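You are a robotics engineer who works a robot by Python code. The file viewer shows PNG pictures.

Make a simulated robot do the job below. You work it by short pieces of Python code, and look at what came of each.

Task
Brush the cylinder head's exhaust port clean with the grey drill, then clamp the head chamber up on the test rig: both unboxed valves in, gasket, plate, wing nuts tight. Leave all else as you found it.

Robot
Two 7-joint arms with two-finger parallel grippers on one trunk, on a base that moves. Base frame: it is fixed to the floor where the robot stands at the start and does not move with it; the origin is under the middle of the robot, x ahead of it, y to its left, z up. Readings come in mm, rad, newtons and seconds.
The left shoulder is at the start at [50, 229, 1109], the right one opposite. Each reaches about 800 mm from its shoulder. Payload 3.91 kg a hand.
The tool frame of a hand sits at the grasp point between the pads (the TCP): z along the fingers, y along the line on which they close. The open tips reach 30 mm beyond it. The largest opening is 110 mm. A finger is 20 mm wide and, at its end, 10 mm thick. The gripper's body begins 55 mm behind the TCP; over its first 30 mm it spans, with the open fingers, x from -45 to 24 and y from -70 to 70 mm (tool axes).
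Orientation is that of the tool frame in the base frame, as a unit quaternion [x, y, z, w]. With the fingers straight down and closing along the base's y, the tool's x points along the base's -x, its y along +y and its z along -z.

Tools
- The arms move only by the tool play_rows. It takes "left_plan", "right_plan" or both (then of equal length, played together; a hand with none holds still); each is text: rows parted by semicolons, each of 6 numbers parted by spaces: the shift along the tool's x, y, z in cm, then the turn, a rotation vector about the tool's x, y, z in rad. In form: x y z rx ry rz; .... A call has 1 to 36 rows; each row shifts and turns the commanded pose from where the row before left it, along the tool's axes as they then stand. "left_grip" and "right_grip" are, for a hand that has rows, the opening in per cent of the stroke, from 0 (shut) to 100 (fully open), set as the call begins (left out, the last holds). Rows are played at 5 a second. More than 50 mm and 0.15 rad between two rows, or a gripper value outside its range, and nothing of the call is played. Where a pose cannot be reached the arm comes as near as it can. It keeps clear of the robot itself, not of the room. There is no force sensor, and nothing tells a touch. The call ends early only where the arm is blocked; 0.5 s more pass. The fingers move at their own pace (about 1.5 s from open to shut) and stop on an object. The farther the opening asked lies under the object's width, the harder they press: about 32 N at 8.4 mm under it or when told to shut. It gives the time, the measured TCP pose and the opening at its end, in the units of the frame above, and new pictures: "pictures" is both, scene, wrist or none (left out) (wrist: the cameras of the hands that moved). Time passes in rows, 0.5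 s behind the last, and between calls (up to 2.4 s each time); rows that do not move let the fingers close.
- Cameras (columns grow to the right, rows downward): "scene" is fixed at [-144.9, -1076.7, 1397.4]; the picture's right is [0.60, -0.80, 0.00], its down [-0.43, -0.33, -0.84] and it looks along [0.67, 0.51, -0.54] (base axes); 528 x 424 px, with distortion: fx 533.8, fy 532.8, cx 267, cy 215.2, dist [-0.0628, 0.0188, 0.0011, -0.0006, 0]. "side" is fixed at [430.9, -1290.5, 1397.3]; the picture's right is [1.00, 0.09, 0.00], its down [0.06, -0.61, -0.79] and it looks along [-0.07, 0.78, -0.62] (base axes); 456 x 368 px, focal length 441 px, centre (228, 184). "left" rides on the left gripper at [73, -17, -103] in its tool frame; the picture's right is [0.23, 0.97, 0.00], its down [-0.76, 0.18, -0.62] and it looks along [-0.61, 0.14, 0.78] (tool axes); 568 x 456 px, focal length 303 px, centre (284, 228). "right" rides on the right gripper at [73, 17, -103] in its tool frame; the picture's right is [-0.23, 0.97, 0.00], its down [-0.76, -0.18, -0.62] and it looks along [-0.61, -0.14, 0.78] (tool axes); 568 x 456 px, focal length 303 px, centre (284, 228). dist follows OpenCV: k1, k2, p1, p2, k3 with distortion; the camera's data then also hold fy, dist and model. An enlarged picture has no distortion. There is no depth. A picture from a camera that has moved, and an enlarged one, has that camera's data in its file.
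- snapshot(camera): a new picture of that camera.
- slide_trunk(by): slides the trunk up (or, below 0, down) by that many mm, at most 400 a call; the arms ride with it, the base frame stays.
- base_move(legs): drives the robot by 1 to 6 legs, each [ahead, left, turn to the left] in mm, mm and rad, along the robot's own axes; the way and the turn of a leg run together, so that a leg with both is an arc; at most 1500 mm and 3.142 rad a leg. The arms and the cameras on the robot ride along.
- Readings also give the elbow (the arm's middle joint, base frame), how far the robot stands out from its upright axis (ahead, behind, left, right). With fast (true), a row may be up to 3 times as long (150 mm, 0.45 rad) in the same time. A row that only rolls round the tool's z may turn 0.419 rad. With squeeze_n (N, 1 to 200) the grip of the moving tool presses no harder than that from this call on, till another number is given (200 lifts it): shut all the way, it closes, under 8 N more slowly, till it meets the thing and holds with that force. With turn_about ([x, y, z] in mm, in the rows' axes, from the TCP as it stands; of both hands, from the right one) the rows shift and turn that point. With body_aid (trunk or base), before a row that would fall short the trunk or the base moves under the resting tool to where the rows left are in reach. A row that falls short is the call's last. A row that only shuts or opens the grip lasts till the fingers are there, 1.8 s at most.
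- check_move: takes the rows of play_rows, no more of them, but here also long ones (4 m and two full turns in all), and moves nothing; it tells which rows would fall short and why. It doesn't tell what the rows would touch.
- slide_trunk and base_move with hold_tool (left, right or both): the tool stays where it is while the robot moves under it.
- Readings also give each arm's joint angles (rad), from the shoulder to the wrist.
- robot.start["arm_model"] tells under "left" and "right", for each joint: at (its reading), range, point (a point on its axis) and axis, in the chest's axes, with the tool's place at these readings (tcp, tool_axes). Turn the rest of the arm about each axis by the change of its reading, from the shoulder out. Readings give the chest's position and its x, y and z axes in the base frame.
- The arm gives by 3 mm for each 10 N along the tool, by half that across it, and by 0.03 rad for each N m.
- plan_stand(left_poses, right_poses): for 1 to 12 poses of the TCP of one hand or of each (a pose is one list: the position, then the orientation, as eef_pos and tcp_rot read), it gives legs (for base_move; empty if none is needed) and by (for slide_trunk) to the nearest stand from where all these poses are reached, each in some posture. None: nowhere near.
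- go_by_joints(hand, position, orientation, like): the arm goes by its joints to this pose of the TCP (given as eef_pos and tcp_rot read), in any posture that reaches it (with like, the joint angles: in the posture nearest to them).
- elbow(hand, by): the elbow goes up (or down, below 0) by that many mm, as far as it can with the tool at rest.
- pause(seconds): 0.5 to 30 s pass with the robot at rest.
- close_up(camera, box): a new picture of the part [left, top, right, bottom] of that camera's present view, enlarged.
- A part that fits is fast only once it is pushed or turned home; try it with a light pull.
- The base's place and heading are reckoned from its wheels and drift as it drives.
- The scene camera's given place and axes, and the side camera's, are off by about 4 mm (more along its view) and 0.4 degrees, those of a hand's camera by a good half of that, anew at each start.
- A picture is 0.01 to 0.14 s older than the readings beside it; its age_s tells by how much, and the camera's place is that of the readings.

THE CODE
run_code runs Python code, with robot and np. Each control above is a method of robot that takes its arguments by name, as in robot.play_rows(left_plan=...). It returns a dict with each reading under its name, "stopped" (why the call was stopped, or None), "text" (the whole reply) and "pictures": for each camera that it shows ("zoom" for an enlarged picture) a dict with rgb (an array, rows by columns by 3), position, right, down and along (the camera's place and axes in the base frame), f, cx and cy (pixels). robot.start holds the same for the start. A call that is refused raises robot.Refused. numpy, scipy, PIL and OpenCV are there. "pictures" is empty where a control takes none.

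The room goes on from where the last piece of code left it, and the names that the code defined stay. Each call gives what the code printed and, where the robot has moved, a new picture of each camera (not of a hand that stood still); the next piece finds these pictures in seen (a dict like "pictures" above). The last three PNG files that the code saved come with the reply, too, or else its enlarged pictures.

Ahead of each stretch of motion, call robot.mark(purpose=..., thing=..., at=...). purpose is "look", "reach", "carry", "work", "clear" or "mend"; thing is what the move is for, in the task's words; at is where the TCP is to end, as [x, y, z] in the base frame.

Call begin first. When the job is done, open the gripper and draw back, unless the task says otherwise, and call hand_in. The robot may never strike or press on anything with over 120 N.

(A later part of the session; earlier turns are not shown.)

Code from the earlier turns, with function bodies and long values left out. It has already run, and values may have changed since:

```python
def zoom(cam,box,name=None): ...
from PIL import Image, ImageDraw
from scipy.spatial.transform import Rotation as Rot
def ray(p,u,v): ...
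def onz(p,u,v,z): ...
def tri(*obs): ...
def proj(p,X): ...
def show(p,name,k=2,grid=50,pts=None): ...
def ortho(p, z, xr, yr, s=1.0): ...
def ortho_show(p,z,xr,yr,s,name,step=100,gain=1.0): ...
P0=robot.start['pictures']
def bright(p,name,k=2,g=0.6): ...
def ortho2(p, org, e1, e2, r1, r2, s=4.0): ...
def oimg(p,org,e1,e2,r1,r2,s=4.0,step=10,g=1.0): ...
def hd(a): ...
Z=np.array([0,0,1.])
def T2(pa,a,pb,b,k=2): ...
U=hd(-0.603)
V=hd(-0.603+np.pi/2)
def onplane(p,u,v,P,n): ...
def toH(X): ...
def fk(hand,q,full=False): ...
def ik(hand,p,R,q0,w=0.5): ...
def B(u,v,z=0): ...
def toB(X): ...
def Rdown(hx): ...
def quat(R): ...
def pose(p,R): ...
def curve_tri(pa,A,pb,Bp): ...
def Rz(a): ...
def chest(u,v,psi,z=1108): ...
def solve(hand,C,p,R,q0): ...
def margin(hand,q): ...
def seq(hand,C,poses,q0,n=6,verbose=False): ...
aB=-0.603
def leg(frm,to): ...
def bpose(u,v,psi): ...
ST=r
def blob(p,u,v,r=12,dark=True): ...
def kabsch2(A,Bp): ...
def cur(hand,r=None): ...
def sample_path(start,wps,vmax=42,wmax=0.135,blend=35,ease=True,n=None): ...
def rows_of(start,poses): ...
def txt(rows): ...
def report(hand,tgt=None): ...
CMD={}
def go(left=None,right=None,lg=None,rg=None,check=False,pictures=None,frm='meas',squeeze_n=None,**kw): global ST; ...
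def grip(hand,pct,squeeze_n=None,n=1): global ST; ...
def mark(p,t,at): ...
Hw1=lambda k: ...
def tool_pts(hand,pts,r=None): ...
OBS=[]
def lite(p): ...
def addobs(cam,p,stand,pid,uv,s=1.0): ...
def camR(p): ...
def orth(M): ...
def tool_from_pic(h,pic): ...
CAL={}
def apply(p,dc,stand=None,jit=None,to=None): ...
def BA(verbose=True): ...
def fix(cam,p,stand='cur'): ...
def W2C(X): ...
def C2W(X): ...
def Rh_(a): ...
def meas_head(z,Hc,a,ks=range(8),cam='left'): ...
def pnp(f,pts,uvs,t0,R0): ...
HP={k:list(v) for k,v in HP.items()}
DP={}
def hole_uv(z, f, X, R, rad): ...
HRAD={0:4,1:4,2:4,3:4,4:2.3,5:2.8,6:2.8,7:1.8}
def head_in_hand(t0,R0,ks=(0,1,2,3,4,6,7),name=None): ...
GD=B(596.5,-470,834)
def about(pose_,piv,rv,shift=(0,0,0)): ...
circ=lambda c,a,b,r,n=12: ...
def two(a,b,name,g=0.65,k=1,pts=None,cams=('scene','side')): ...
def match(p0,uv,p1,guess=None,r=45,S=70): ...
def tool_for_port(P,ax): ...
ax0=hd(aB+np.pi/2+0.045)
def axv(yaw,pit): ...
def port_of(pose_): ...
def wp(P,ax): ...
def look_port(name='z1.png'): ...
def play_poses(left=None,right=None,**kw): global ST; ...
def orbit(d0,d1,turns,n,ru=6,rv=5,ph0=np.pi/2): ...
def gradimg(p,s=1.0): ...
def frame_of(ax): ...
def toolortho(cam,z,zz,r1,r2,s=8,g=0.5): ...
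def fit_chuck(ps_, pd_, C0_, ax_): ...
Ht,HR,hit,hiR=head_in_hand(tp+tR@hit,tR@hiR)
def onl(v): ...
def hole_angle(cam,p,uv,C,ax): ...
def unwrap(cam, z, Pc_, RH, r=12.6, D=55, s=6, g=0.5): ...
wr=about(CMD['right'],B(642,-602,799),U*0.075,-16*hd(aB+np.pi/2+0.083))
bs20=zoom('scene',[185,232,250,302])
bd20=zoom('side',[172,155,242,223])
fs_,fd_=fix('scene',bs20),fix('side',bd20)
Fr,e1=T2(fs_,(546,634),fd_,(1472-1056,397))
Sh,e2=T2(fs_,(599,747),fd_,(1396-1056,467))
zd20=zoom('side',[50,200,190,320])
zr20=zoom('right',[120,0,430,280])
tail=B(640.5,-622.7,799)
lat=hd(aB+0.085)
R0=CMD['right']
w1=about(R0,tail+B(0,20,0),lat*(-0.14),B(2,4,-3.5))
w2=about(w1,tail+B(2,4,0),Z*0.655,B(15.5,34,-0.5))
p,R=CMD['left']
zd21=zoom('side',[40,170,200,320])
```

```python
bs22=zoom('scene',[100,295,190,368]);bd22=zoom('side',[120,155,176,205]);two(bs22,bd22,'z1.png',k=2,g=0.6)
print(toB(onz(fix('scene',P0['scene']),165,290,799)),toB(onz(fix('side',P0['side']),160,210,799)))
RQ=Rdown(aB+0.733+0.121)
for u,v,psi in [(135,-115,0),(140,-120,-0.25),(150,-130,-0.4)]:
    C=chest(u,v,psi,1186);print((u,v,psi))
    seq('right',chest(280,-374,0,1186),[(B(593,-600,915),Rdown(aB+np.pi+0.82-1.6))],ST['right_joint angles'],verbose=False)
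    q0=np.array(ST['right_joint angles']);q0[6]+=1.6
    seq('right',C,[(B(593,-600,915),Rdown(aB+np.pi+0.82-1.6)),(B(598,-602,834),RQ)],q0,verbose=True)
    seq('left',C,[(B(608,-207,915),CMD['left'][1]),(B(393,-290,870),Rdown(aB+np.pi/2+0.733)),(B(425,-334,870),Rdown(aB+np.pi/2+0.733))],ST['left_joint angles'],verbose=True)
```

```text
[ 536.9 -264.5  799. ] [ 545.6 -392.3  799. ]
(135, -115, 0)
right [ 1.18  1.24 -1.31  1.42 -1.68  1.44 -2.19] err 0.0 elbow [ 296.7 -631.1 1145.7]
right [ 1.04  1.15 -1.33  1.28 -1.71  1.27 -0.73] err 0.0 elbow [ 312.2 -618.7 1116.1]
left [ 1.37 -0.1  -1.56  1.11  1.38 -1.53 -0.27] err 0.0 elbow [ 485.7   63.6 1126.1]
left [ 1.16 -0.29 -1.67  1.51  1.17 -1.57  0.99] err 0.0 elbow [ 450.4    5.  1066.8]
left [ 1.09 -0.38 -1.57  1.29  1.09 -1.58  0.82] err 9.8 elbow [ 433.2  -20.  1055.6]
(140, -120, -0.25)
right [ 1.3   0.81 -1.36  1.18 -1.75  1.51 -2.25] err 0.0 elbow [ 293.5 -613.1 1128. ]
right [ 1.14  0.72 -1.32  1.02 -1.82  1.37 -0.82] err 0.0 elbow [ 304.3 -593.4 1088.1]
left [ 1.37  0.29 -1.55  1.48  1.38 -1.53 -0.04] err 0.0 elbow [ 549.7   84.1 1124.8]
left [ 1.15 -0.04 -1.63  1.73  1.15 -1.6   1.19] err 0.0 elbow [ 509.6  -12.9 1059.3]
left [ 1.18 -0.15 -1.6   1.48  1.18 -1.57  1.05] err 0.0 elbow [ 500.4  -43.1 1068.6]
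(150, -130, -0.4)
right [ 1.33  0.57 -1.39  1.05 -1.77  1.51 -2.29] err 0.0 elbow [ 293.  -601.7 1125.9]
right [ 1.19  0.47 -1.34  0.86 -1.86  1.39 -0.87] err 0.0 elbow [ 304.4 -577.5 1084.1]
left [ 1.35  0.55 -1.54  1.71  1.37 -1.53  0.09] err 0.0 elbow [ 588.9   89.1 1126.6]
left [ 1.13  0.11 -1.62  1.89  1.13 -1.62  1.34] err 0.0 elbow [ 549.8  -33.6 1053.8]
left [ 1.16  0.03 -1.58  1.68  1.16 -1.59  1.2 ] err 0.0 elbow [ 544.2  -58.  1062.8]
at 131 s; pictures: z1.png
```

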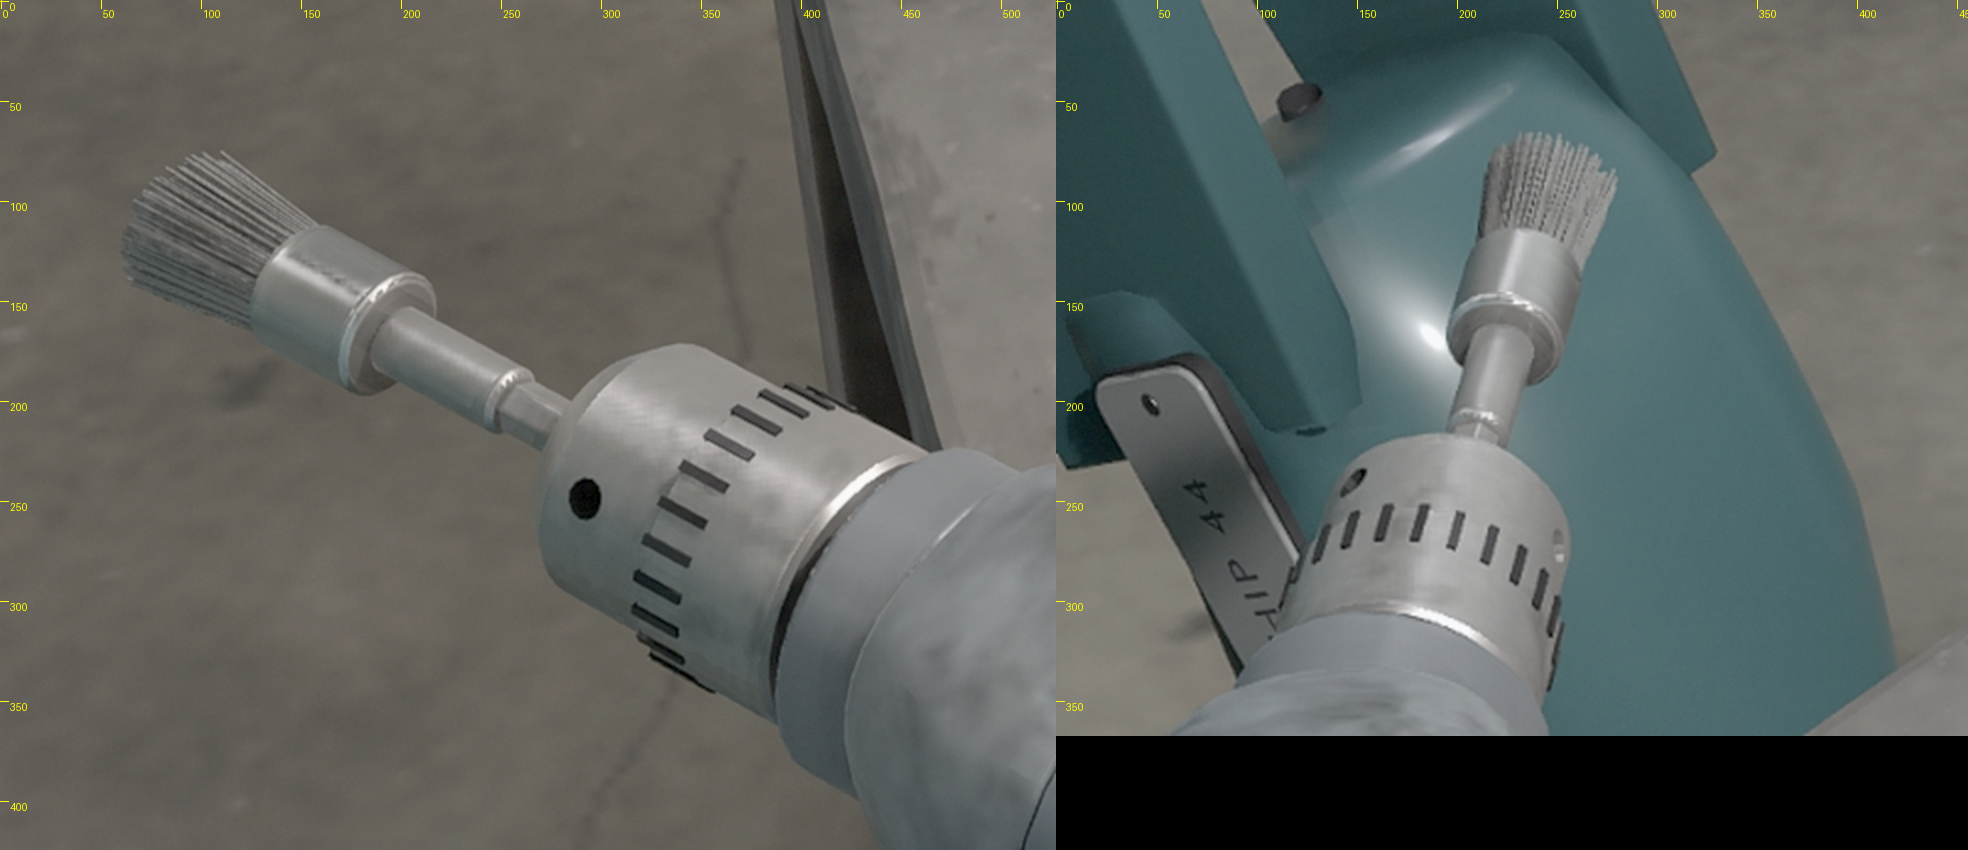

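```python
fs_,fd_=fix('scene',bs22),fix('side',bd22)
Fr,e1=T2(fs_,(387,333),fd_,(1506-1056,340));Sh,e2=T2(fs_,(510,402),fd_,(1478-1056,430));print(toB(Fr),toB(Sh),e1,e2)
f=fix('side',zd21)
pts_=[DP[k]-DP['dm'] for k in ('c1','c2','c3','c4','sb','db','fr','fr')]
uv=[np.array(x)/2-.25 for x in [(457,264),(488,366),(517,261),(426,365),(363,492),(93,510),(387,333),(1506-1056,340)]]
t,R,e=pnp([f]*6+[fs_,fd_],pts_,uv,B(590,-600,840),Rz(0.68))
print(toB(t),'axis',toB(R@ax0)*1000,'handle dir z',toB(R@U)*1000,e)
for n,X in [('tail',B(654,-495,831)),('mid',B(650,-395,831)),('belly',B(647,-330,830.5)),('tip',DP['tip']),('grip',GD)]: print(n,toB(t+R@(X-DP['dm'])))
```

```text
[ 476.1 -359.7  827.8] [ 489.7 -377.2  828.2] [0.1, 0.1] [0.5, 0.5]
[ 589.8 -601.5  840.4] axis [-625.9  779.9   -6.9] handle dir z [807.2 590.  -17.7] 0.5494562824177498
tail [ 655.4 -585.3  831.3]
mid [ 593.2 -506.9  830.6]
belly [ 552.4 -456.2  829.7]
tip [ 451.7 -329.3  827.5]
grip [ 594.3 -598.9  835.2]
at 131 s; pictures: none, as the robot has not moved
```

```python
p,R=CMD['right']
mark("clear","grey drill",p+78*Z)
grip('right',80,n=2)
go(right=[(p+45*Z,R),(p+80*Z,Rdown(aB+np.pi+0.80)),(p+84*Z,Rdown(aB+np.pi+0.80-1.35))],frm='cmd',vmax=30,blend=10)
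a=ST['robot x, y, heading'];b=bpose(275,-225,0);c=bpose(140,-120,-0.27)
mark("mend","cylinder head",cur('left')[0])
r=robot.base_move(legs=[leg(a,b),leg(b,c)],hold_tool='both');ST=r
print(r['text']);report('left',CMD['left']);report('right',CMD['right'])
```

```text
stopped: None
right B[ 591.  -599.5  837.9] w=88.4 q=[ 0.96  1.13 -1.47  2.19 -1.94  1.3  -2.88] elb=[ 457.9 -871.4 1101.8] errB=[-0.4  1.5 -0.2] rot(mrad,B)=[-2.9  4.1 -0.4]
rows 14 t 135.4 stopped: None chest z 1188.7
right B[ 591.8 -600.   924. ] w=88.4 q=[ 1.03  1.12 -1.29  2.36 -1.88  1.59 -1.39] elb=[ 464.2 -877.5 1115.4] errB=[0.4 1.  1.9] rot(mrad,B)=[-4.  -0.1  2.5]
clock: 143.0
left_eef_pos: [381.5, -514.0, 914.8]
left_tcp_rot: [0.866, 0.501, 0.01, -0.007]
left_gripper_width: 92.0
left_joint angles: [1.335, 0.298, -1.52, 1.484, 1.347, -1.557, -0.031]
left_elbow: [502.4, -246.0, 1122.3]
right_eef_pos: [145.4, -825.3, 923.3]
right_tcp_rot: [0.544, 0.839, 0.002, 0.0]
right_gripper_width: 88.4
right_joint angles: [1.257, 0.777, -1.271, 1.161, -1.803, 1.553, -2.515]
right_elbow: [-105.1, -660.7, 1124.4]
trunk travel left (down, up): [-411.0, 92.0]
robot x, y, heading: [54.3, -173.4, -0.873]
stands out: [611.0, 295.0, 360.0, 499.0]
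chest position: [51.7, -171.8, 1191.4]
chest axes: [[0.6402, -0.7682, -0.0008], [0.7682, 0.6402, -0.0001], [0.0005, -0.0005, 1.0]]
left B[ 605.7 -207.   914.8] w=92.0 q=[ 1.33  0.3  -1.52  1.48  1.35 -1.56 -0.03] elb=[ 553.3   82.3 1122.3] errB=[-0.2  0.9  0.4] rot(mrad,B)=[ 7.7  3.1 -8.2]
right B[ 587.8 -597.3  923.3] w=88.4 q=[ 1.26  0.78 -1.27  1.16 -1.8   1.55 -2.52] elb=[ 288.1 -603.8 1124.4] errB=[-3.6  3.6  1.2] rot(mrad,B)=[4.  0.1 2.5]
at 143 s; pictures: scene, right, side
```

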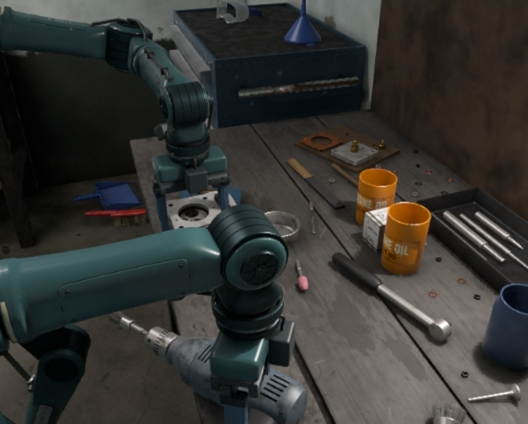

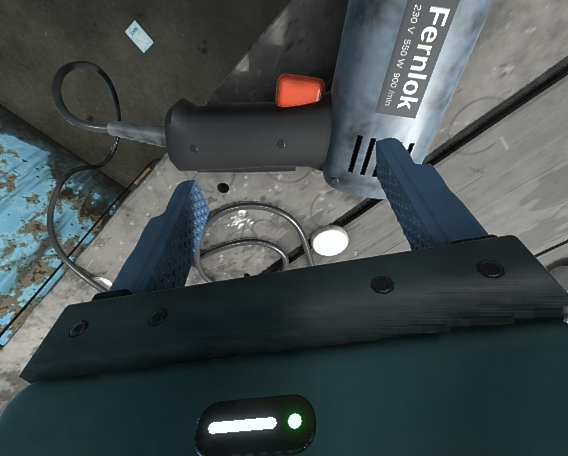

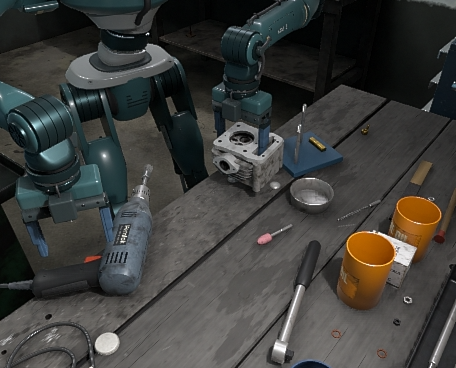

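```python
P6=dict(seen)
zr23=zoom('right',[170,0,470,240]);bright(zr23,'z1.png',g=0.6)
zd23=zoom('side',[20,195,160,310]);bright(zd23,'z2.png',g=0.6)
zs23=zoom('scene',[100,295,320,424]);bright(zs23,'z3.png',g=0.6)
```

```text
at 143 s; pictures: z1.png, z2.png, z3.png
```

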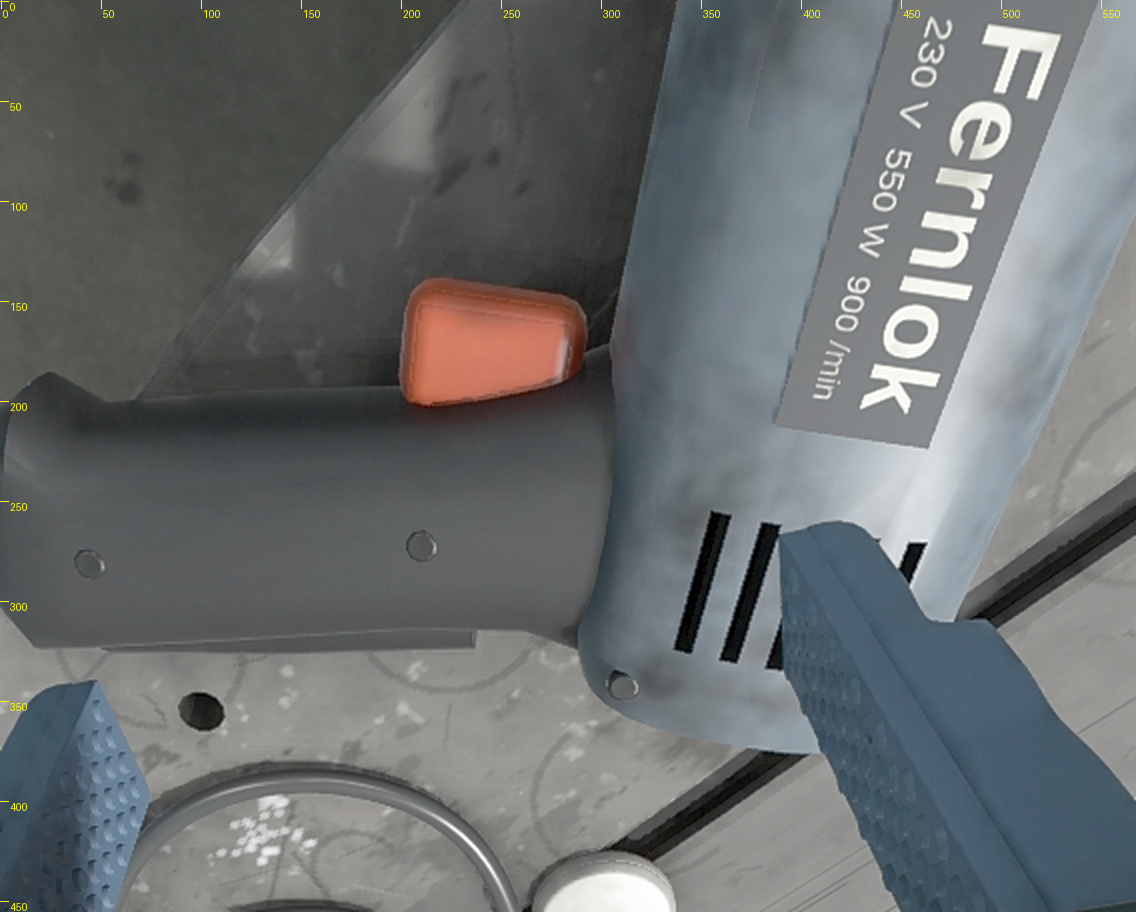

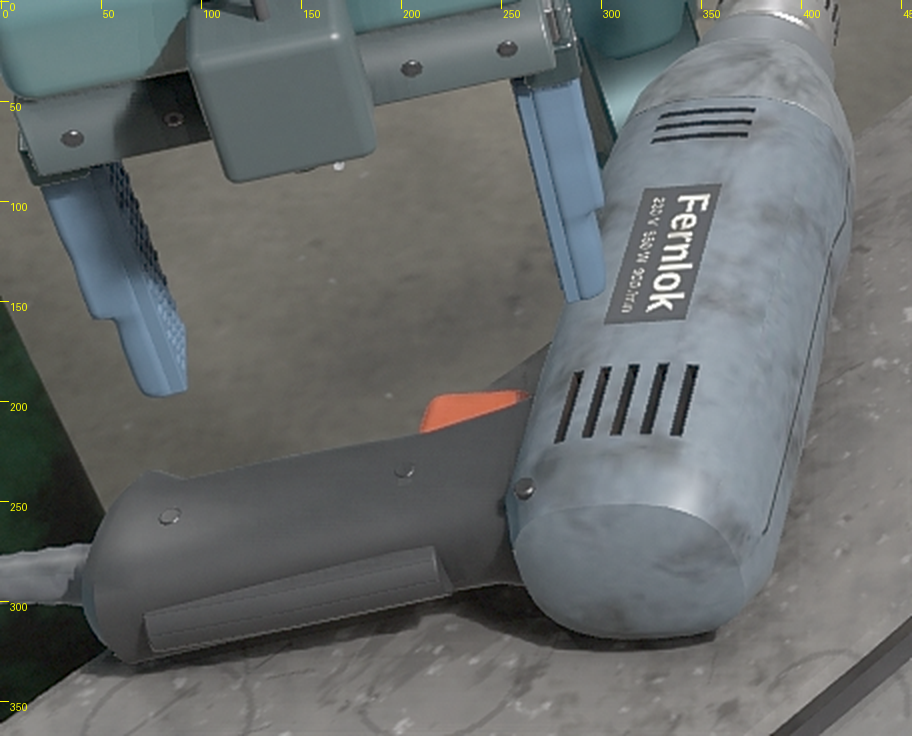

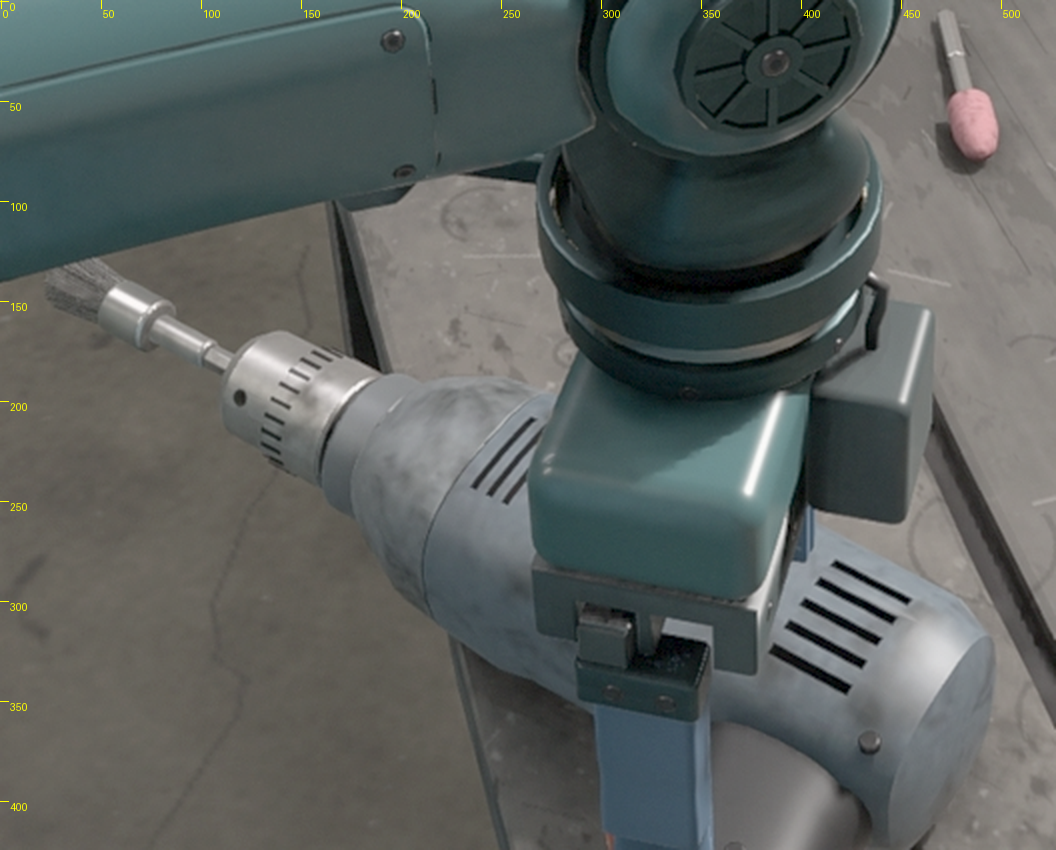

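```python
h2=lambda a:(a[0]/2-.25,a[1]/2-.25)
for n,a,b,c in [('q_dm',(421.5,546.5),(405,471),None),('q_db',(89.5,563.5),(170,516),None),('q_sb',(623,686),(526,490),(870,742)),('q_c4',(776,424),(605,324),None),('q_c2',(928,448),(686,319),None),('q_v1',(686,650),(560,441),(849,689)),('q_v2',(721,514),(579,372),(773,651))]:
    addobs('right',zr23,3,n,h2(a),0.8);addobs('side',zd23,None,n,h2(b),0.7)
    if c: addobs('scene',zs23,None,n,h2(c),0.7)
# head holes: left camera and side camera
zl23=zoom('left',[175,60,485,295]);zh23=zoom('side',[208,118,288,180])
tp,tR=tool_from_pic('left',zl23);t_,R_=tp+tR@hit,tR@hiR
fl=fix('left',zl23);fh=fix('side',zh23)
for k in (0,1,2,3,4,6,7):
    addobs('left',zl23,3,'q_h%d'%k,hole_uv(zl23,fl,t_+R_@np.array(HP[k]),R_,HRAD[k])[0],0.6)
show(fh,'z1.png',pts=[t_+R_@np.array(HP[k]) for k in HP])
```

```text
at 143 s; pictures: z1.png
```

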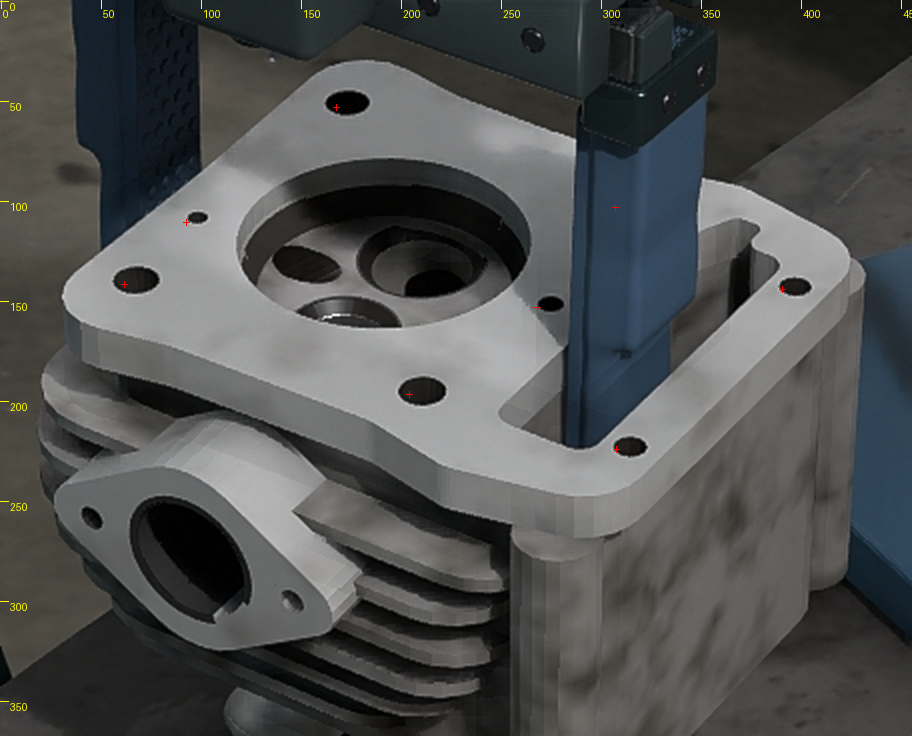

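```python
for k,uv in {0:(347,103),1:(136,280),2:(422,391),4:(551,304),6:(795,287),7:(197.5,217.5)}.items(): addobs('side',zh23,None,'q_h%d'%k,h2(uv),0.5)
OBS[:]=[o for o in OBS if o[4]!='q_h3']
BA();STAND=3
X={k:W2C(CAL['X'][k]) for k in CAL['X']}
A=np.array([DP[k] for k in ('dm','db','sb','c4','c2')]);Bq=np.array([X['q_'+k] for k in ('dm','db','sb','c4','c2')])
Rq,_=Rot.align_vectors(Bq-Bq.mean(0),A-A.mean(0));Rq=Rq.as_matrix();tq=Bq.mean(0)-Rq@A.mean(0)
print('res',np.abs(A@Rq.T+tq-Bq).max(),toB(Rot.from_matrix(Rq).as_rotvec())*1000)
for n,P in [('tail',B(654,-495,831)),('tip',DP['tip']),('grip',GD+B(0.5,0.5,0))]: print(n,toB(tq+Rq@P))
GQ=tq+Rq@(GD+B(0.5,0.5,0));GQ[2]=834.5
yq=np.arctan2(*toB(Rq@U)[1::-1]);RQ=Rdown(aB+yq+0.166);print('yaw',yq)
f23=fix('right',zr23)
a=Image.fromarray(oimg(f23,[0,0,828],-V,U,(540,680),(520,660),s=6,g=0.55));d=ImageDraw.Draw(a)
for w,col in ((44,'cyan'),(28,'lime')):
    for sy in (-1,1):
        q=[toB(GQ+RQ@np.array([sx*10,sy*(w+k),0])) for sx,k in ((1,0),(-1,0),(-1,10),(1,10),(1,0))]
        d.line([((-x[1]-540)*6,(660-x[0])*6) for x in q],fill=col)
a.save('z1.png')
CMD['right']=cur('right');CMD['left']=cur('left')
```

```text
left [ 2.3  1.4 -1.9] [ 1.8  1.7 -2. ]
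right [-1.2  0.6 -0.4] [ 1.2  1.2 -2.3]
scene [-3.6  0.4  1.7] [-3.8 -7.7 -1.3]
side [ 1.4 -1.4  3.9] [-2.2 -6.5 -1.2]
{2: [-1.2125, 4.4545, 0.0009], 3: [0.1053, 4.6736, 0.0025], 0: [0.0, 0.0, 0.0]} [-0.3  0.1]
rms 0.3710899953798334 bad []
jit [0.3 0.7 0.2 2.1 1.1 0.8]
res 0.5725138578390556 [ -6.7  13.8 640. ]
tail [ 654.6 -588.4  830.8]
tip [ 448.6 -334.3  828.9]
grip [ 593.6 -602.   834.6]
yaw 0.6400429302563087
at 143 s; pictures: z1.png
```

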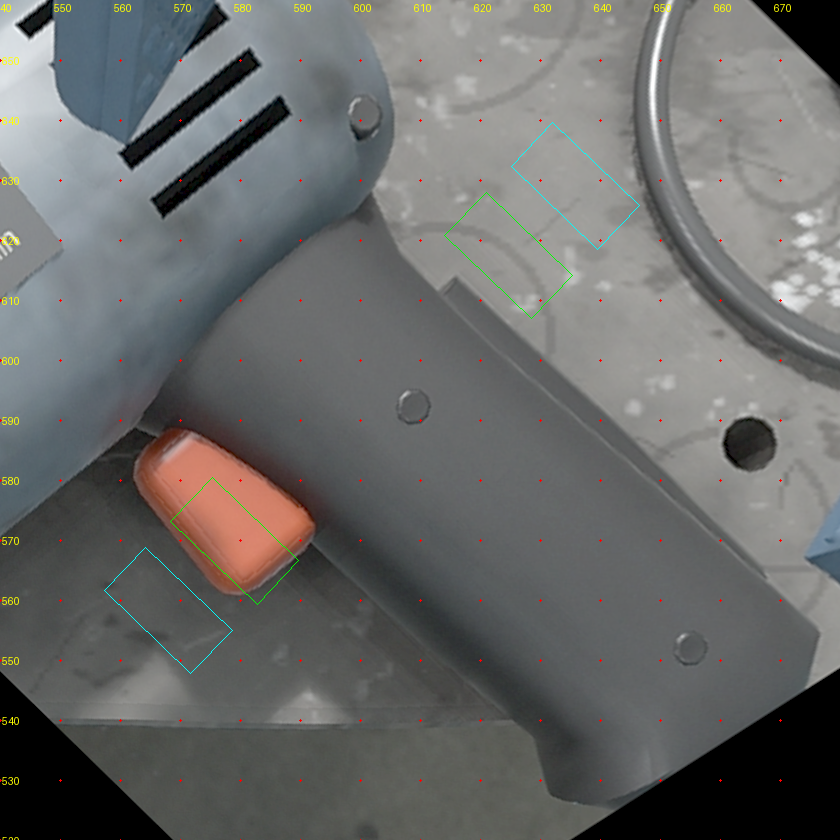

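```python
import inspect
a=robot.snapshot(camera='scene')['pictures']['scene']; b=robot.snapshot(camera='side')['pictures']['side']
two(a,b,'now.png')
```

```text
at 143 s; pictures: now.png
```

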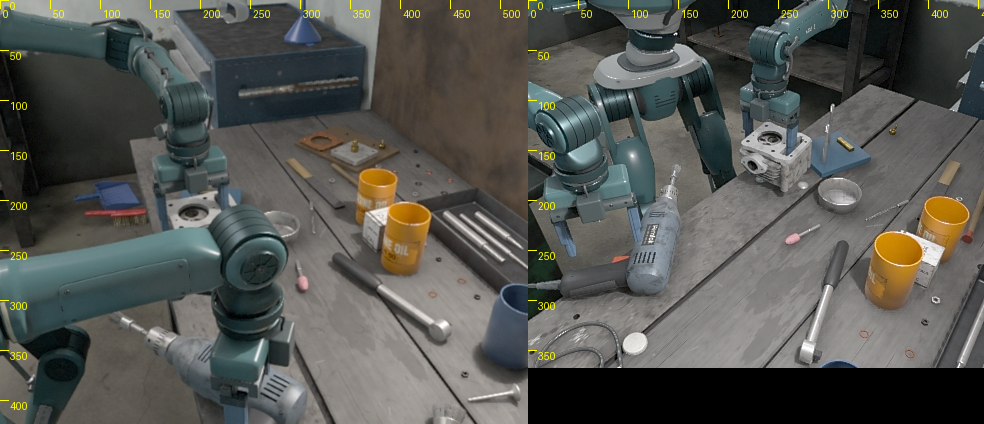

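```python
print('yq',yq,'GQ',toB(GQ),'RQ heading',np.arctan2(RQ[1,0],RQ[0,0])-aB)
p,R=CMD['right'];print(toB(p),np.arctan2(R[1,0],R[0,0])-aB)
report('right');report('left')
two(a,b,'now.png',k=2,pts=[GQ,GQ+44*RQ[:,1],GQ-44*RQ[:,1],B(448.6,-334.3,828.9),B(654.6,-588.4,830)])
r=robot.snapshot(camera='right')['pictures']['right']
show(fix('right',r),'r.png',pts=[GQ,GQ+44*RQ[:,1],GQ-44*RQ[:,1],B(448.6,-334.3,828.9),B(654.6,-588.4,830)])
```

```text
yq 0.6400429302563087 GQ [ 593.6 -602.   834.5] RQ heading 0.8060429302563087
[ 587.8 -597.3  923.3] 2.5941098249003796
right B[ 587.8 -597.3  923.3] w=88.4 q=[ 1.26  0.78 -1.27  1.16 -1.8   1.55 -2.52] elb=[ 288.1 -603.8 1124.4]
left B[ 605.7 -207.   914.8] w=92.0 q=[ 1.33  0.3  -1.52  1.48  1.35 -1.56 -0.03] elb=[ 553.3   82.3 1122.3]
at 143 s; pictures: now.png, r.png
```

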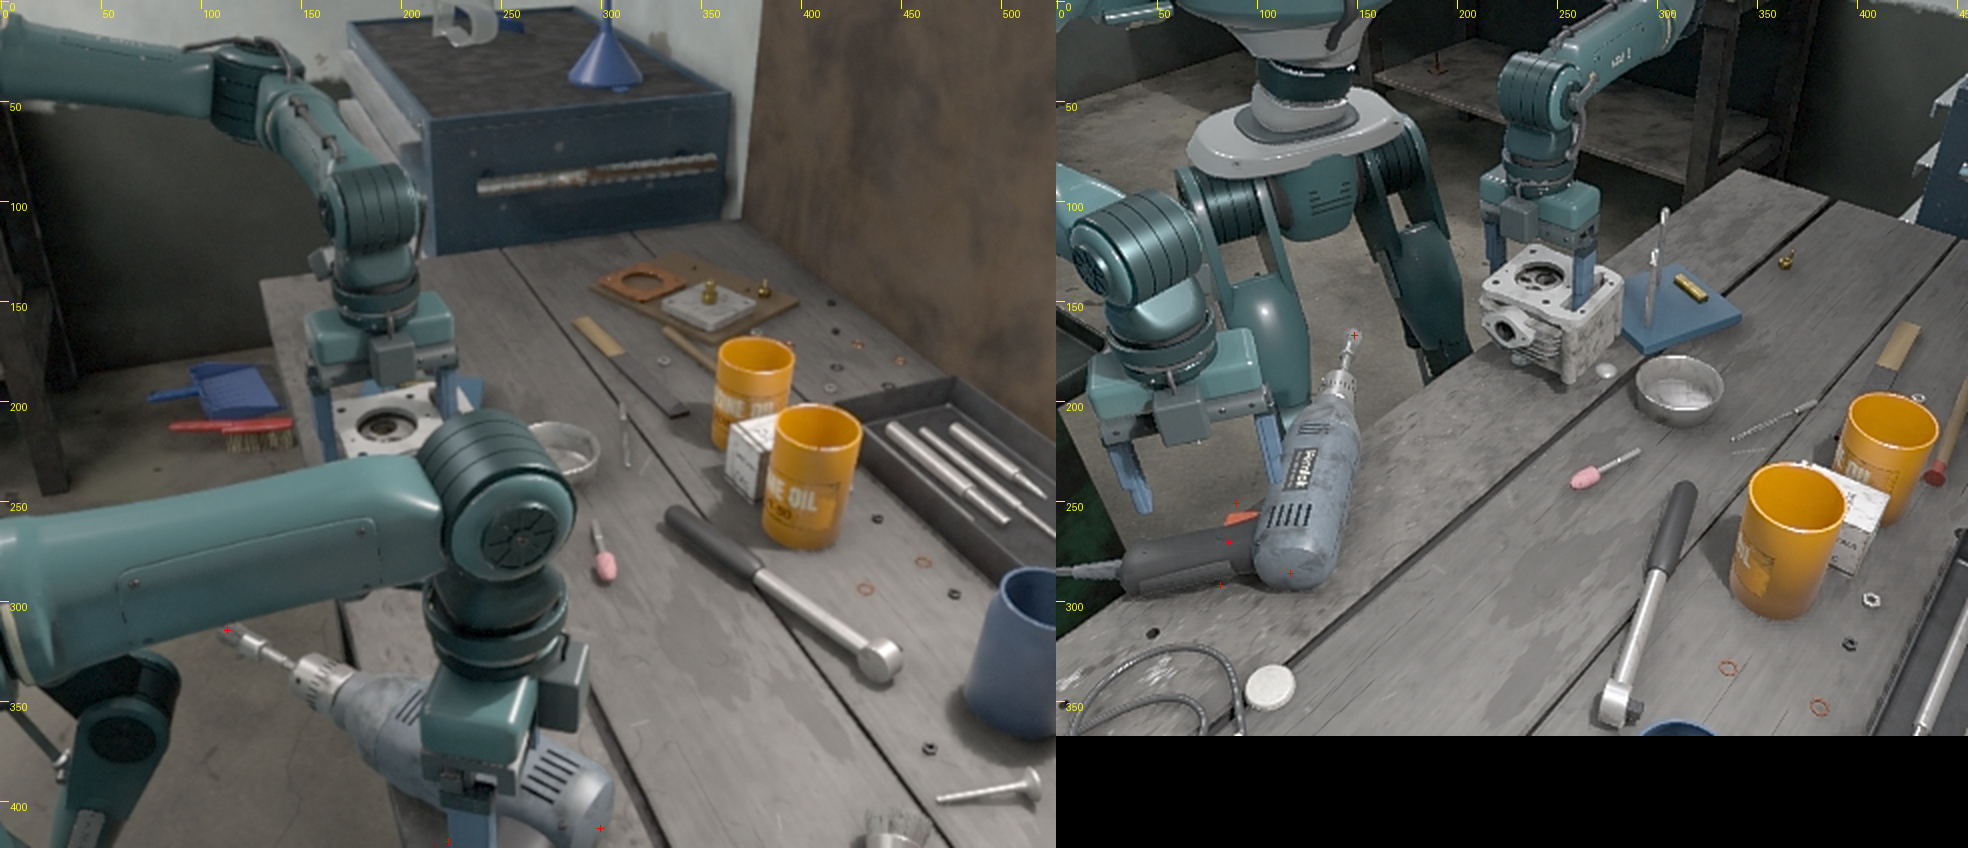

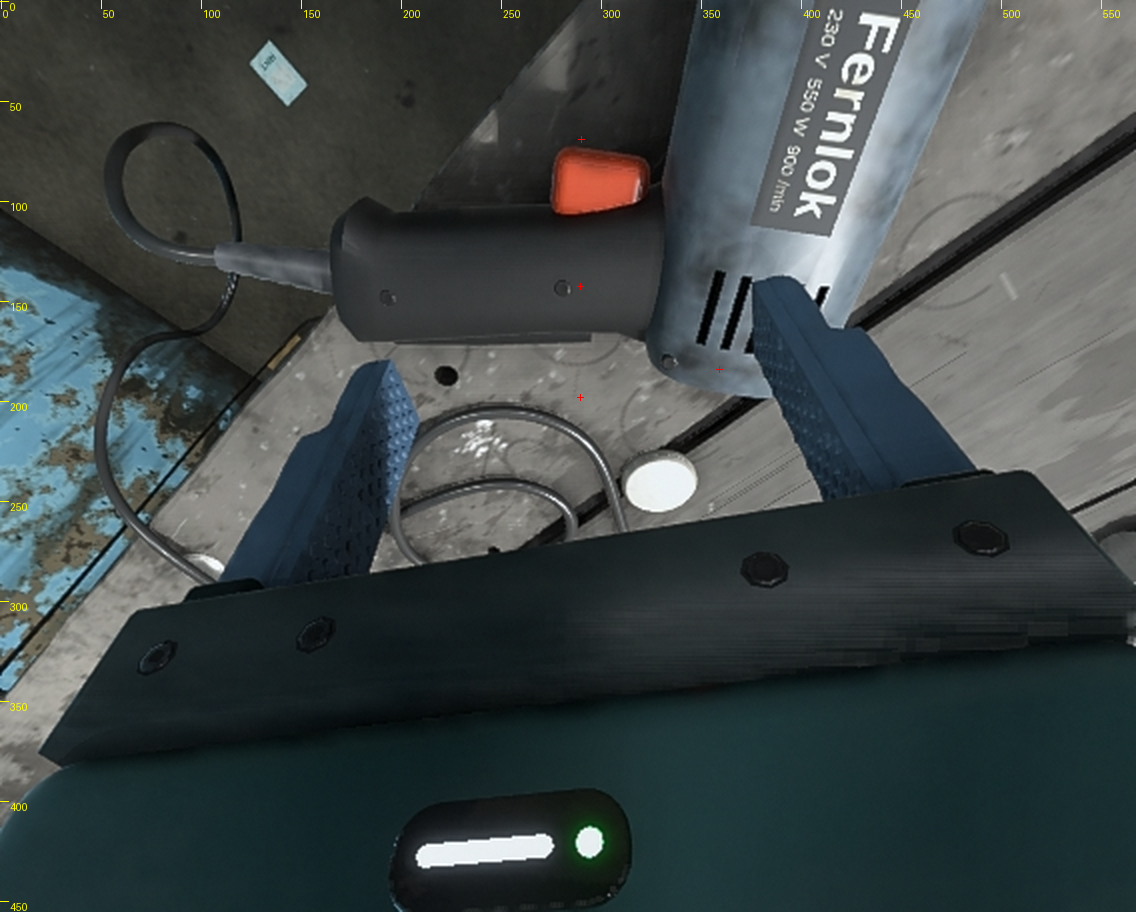

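```python
tail=B(654.6,-588.4,829);tip=B(448.6,-334.3,828.9)
ax0=(tip-tail)/np.linalg.norm(tip-tail);mid=tail+105*ax0
Qy=Rot.from_rotvec(0.07*Z).as_matrix()
tip2=mid+Qy@(tip-mid);ax2=Qy@ax0;ax2[2]=0
print(toB(tip2),toB(ax2))
pre=tool_for_port(tip2+45*ax2,ax2)
print('pre',toB(pre[0]),'port now',toB(port_of(CMD['left'])))
def headcorners(pose_):
    t=pose_[0]+pose_[1]@hit;R=pose_[1]@hiR
    return np.array([toB(t+R@np.array([x,y,z])) for x,y in ((57,-50),(-57,-50),(57,76),(-57,76),(63,0)) for z in (0,-76)])
for d in (-45,0,50): 
    c=headcorners(tool_for_port(tip2-d*ax2,ax2));print(d,c.min(0),c.max(0))
c=headcorners(CMD['left']);print('now',c.min(0),c.max(0))
pL0,RL0=CMD['left']
Rmid=RL0@Rot.from_rotvec(Rot.from_matrix(RL0.T@pre[1]).as_rotvec()*0.75).as_matrix()
wl=[(B(440,-212,914),Rmid),pre]
ps=sample_path(CMD['left'],wl,blend=50)
for q in ps:
    c=headcorners(q);print(toB(q[0]),'umax %.0f zmin %.0f'%(c[:,0].max(),c[:,2].min()),'port',toB(port_of(q)))
pR0,RR0=CMD['right']
Rm=Rdown(aB+0.806+0.9)
wr=[(GQ+Z*78,Rm),(GQ+Z*68,RQ),(GQ,RQ)]
go(left=wl,right=wr,frm='cmd',check=True,blend=12)
print(ST.keys());print({k:v for k,v in ST.items() if 'out' in k})
```

```text
[ 436.9 -344.5  828.9] [-0.7  0.7  0. ]
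pre [ 364.1 -266.   869.3] port now [ 610.1 -266.4  870.9]
-45 [ 288.5 -341.7  785.1] [ 458.4 -172.4  861.1]
0 [ 319.2 -374.6  785.1] [ 489.1 -205.3  861.1]
50 [ 353.3 -411.2  785.1] [ 523.2 -241.9  861.1]
now [ 550.6 -269.1  827.1] [ 686.  -139.1  910. ]
[ 583.8 -207.7  914.7] umax 667 zmin 827 port [ 592.3 -266.9  871.1]
[ 544.  -208.9  914.5] umax 632 zmin 828 port [ 559.7 -267.1  871.5]
[ 504.1 -210.1  914.3] umax 596 zmin 828 port [ 527.  -266.3  872. ]
[ 464.5 -212.9  912.7] umax 558 zmin 827 port [ 494.  -266.5  871. ]
[ 427.4 -224.   904. ] umax 522 zmin 819 port [ 462.3 -274.6  862.8]
[ 396.3 -243.1  888.3] umax 491 zmin 804 port [ 434.9 -291.3  847.5]
[ 374.3 -258.7  875.3] umax 469 zmin 791 port [ 415.3 -305.2  834.8]
[ 364.1 -266.   869.3] umax 458 zmin 785 port [ 406.2 -311.6  828.9]
17 rows: every row is in reach
dict_keys(['stopped', 'text', 'clock', 'left_eef_pos', 'left_tcp_rot', 'left_gripper_width', 'left_joint angles', 'left_elbow', 'right_eef_pos', 'right_tcp_rot', 'right_gripper_width', 'right_joint angles', 'right_elbow', 'trunk travel left (down, up)', 'robot x, y, heading', 'stands out', 'chest position', 'chest axes', 'pictures'])
{'stands out': [611.0, 295.0, 360.0, 499.0]}
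at 143 s; pictures: scene, side
```

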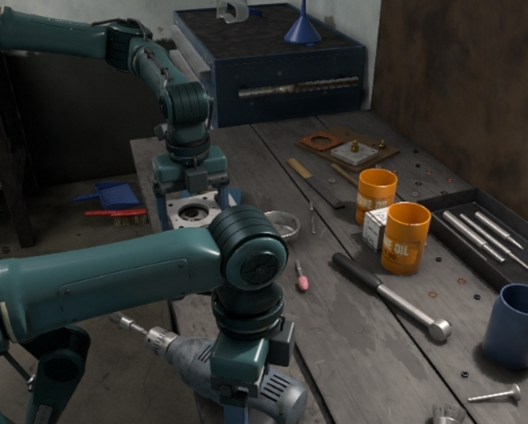

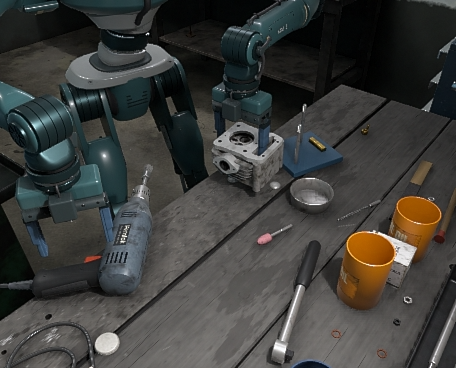

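```python
rx=ST['robot x, y, heading'];print(rx,toB(np.array([rx[0],rx[1],0])),toB(np.array(ST['chest position'])))
c0=np.array([rx[0],rx[1],0]);hh=rx[2]
pts=[c0+Z*z for z in range(300,1100,100)]
pts+=[c0+Z*z+150*hd(hh) for z in range(300,1100,100)]
t=pre[0]+pre[1]@hit;R=pre[1]@hiR
pts2=[t+R@np.array([x,y,z]) for x,y in ((57,-50),(-57,-50),(57,76),(-57,76)) for z in (0,-76)]
print([ (round((p-c0)@hd(hh)),round((p-c0)@hd(hh+np.pi/2))) for p in pts2[::2]])
two(a,b,'now.png',k=2,pts=pts+pts2)
```

```text
[54.3, -173.4, -0.873] [ 143.1 -112.     0. ] [ 140.  -112.2 1191.4]
[(276, -162), (179, -102), (342, -54), (245, 5)]
at 143 s; pictures: now.png
```

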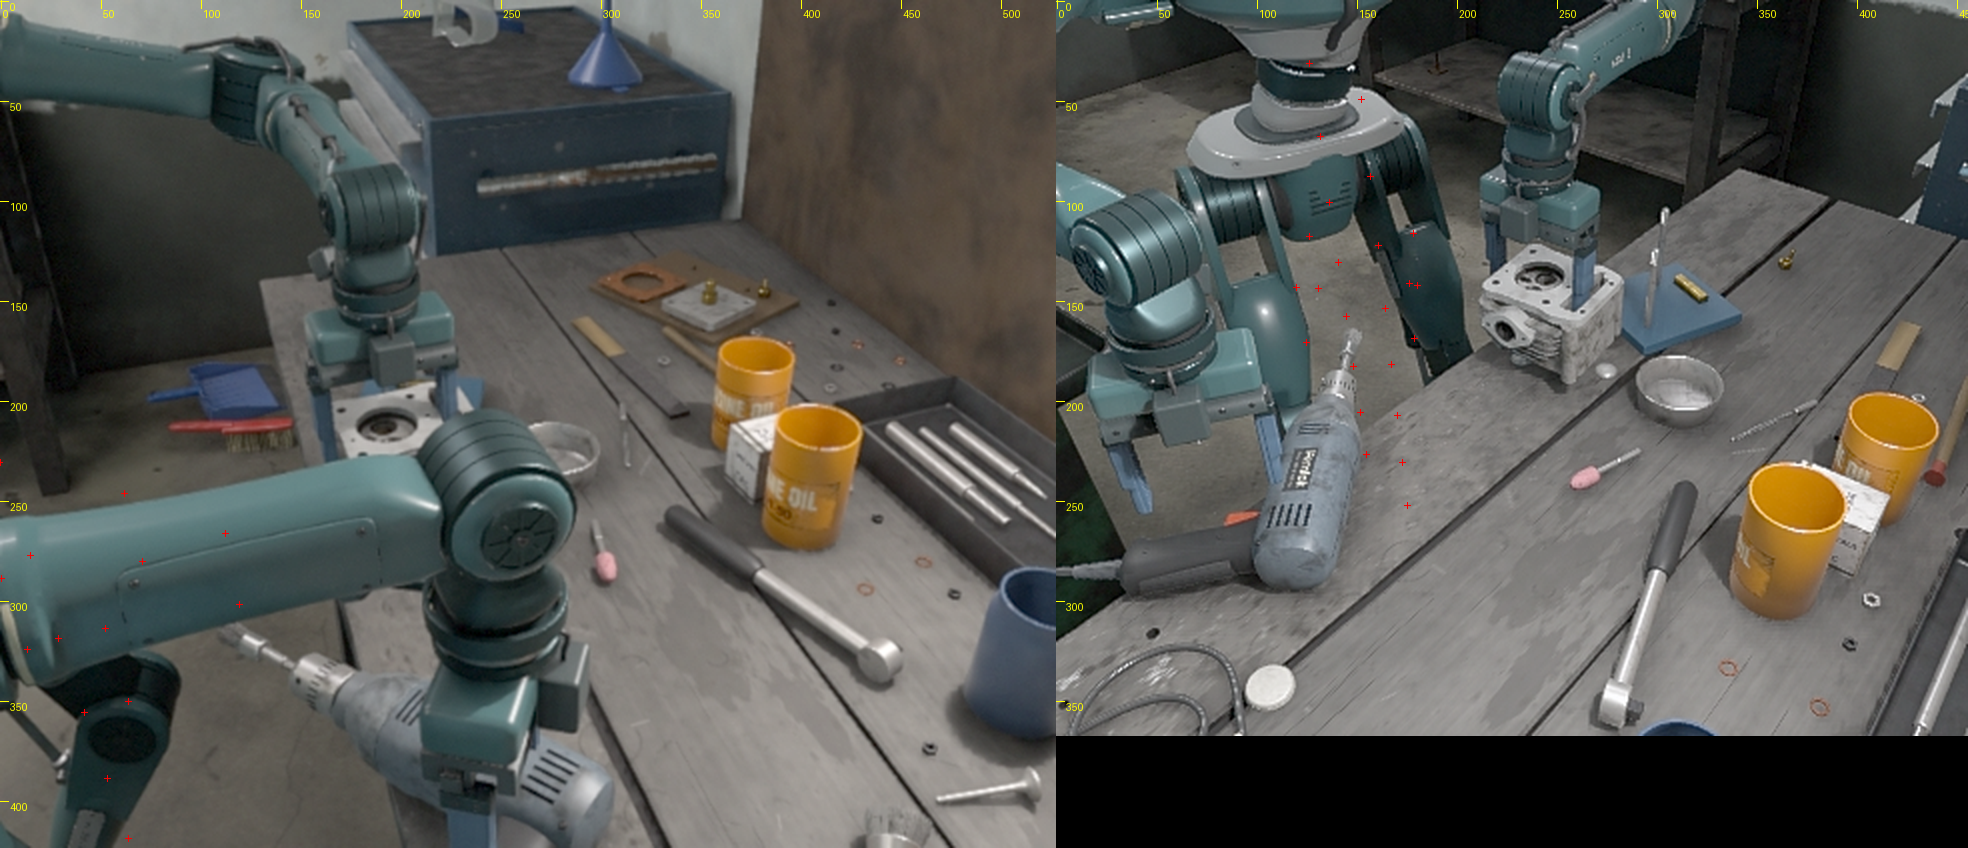

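```python
pre=tool_for_port(tip2+32*ax2,ax2)
wl=[(B(445,-214,914),Rmid),pre]
wr=[(GQ+Z*80,Rm),(GQ+Z*66,RQ),(GQ,RQ)]
ps=sample_path(CMD['right'],wr,blend=12,n=17)
print([(round(q[0][2]),round(np.arctan2(q[1][1,0],q[1][0,0])-aB,2)) for q in ps])
mark('reach','grey drill',GQ)
pl=sample_path(CMD['left'],wl,blend=50,n=18);pr=sample_path(CMD['right'],wr,blend=12,n=18)
play_poses(left=pl,right=pr)
```

```text
[(923, np.float64(2.53)), (921, np.float64(2.4)), (920, np.float64(2.27)), (919, np.float64(2.15)), (918, np.float64(2.02)), (916, np.float64(1.9)), (915, np.float64(1.77)), (913, np.float64(1.65)), (911, np.float64(1.52)), (910, np.float64(1.39)), (908, np.float64(1.27)), (906, np.float64(1.14)), (903, np.float64(1.02)), (898, np.float64(0.89)), (877, np.float64(0.81)), (848, np.float64(0.81)), (834, np.float64(0.81))]
t 147.2 stopped: None
left B[ 372.6 -275.9  868.3] w=92.0 q=[ 1.09 -0.01 -1.62  1.82  1.06 -1.63  1.28] elb=[ 506.    -4.2 1047.4] errB=[-0.4 -0.3 -1. ] rot(mrad,B)=[ 0.1  3.7 -3.2]
right B[ 593.6 -604.2  834. ] w=88.4 q=[ 1.1   0.67 -1.21  0.96 -1.91  1.41 -0.83] elb=[ 300.1 -578.8 1078.6] errB=[-0.1 -2.3 -0.5] rot(mrad,B)=[-1.3  1.5  3.3]
at 147 s; pictures: scene, right, left, side
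```

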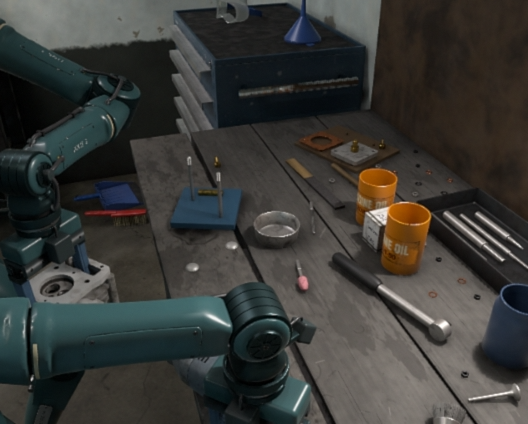

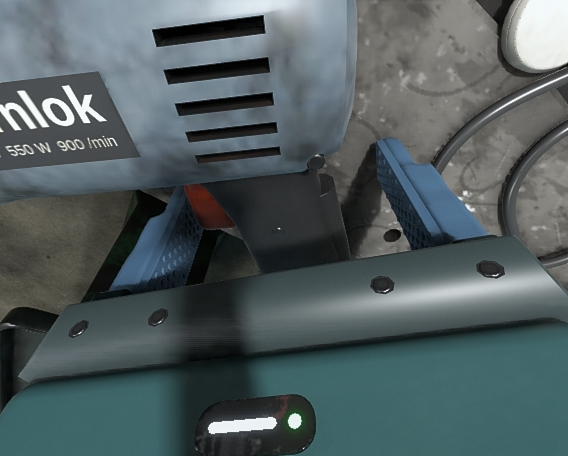

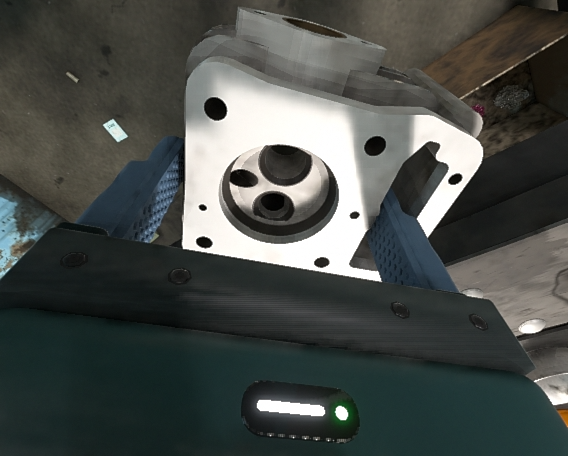

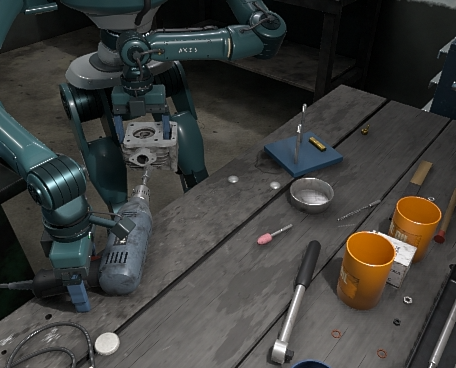

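```python
z0s=zoom('side',[105,125,195,215]);z0r=robot.snapshot(camera='right')['pictures']['right']
tgt=about(CMD['right'],mid,0.07*Z)
mark('work','grey drill',tgt[0])
pr=[CMD['right']]*4+sample_path(CMD['right'],[tgt],n=3)
play_poses(right=pr,right_grip=0,squeeze_n=200)
z1s=zoom('side',[105,125,195,215])
im=np.hstack([z0s['rgb'],z1s['rgb']]);Image.fromarray((255*(im/255.)**0.65).astype(np.uint8)).save('cmp.png');print(im.shape)
```

```text
t 149.7 stopped: None
left B[ 372.7 -276.   868.5] w=92.0 q=[ 1.09 -0.01 -1.62  1.82  1.06 -1.63  1.28] elb=[ 506.9   -2.2 1044.9] errB=[-0.3 -0.5 -0.8] rot(mrad,B)=[ 0.1  3.7 -3.2]
right B[ 600.  -603.7  834.4] w=57.2 q=[ 1.11  0.64 -1.22  0.92 -1.9   1.4  -0.9 ] elb=[ 306.1 -575.7 1083. ] errB=[-0.3 -2.3 -0.1] rot(mrad,B)=[-1.2  4.3 -6.2]
(368, 912, 3)
at 150 s; pictures: scene, right, side, cmp.png
```

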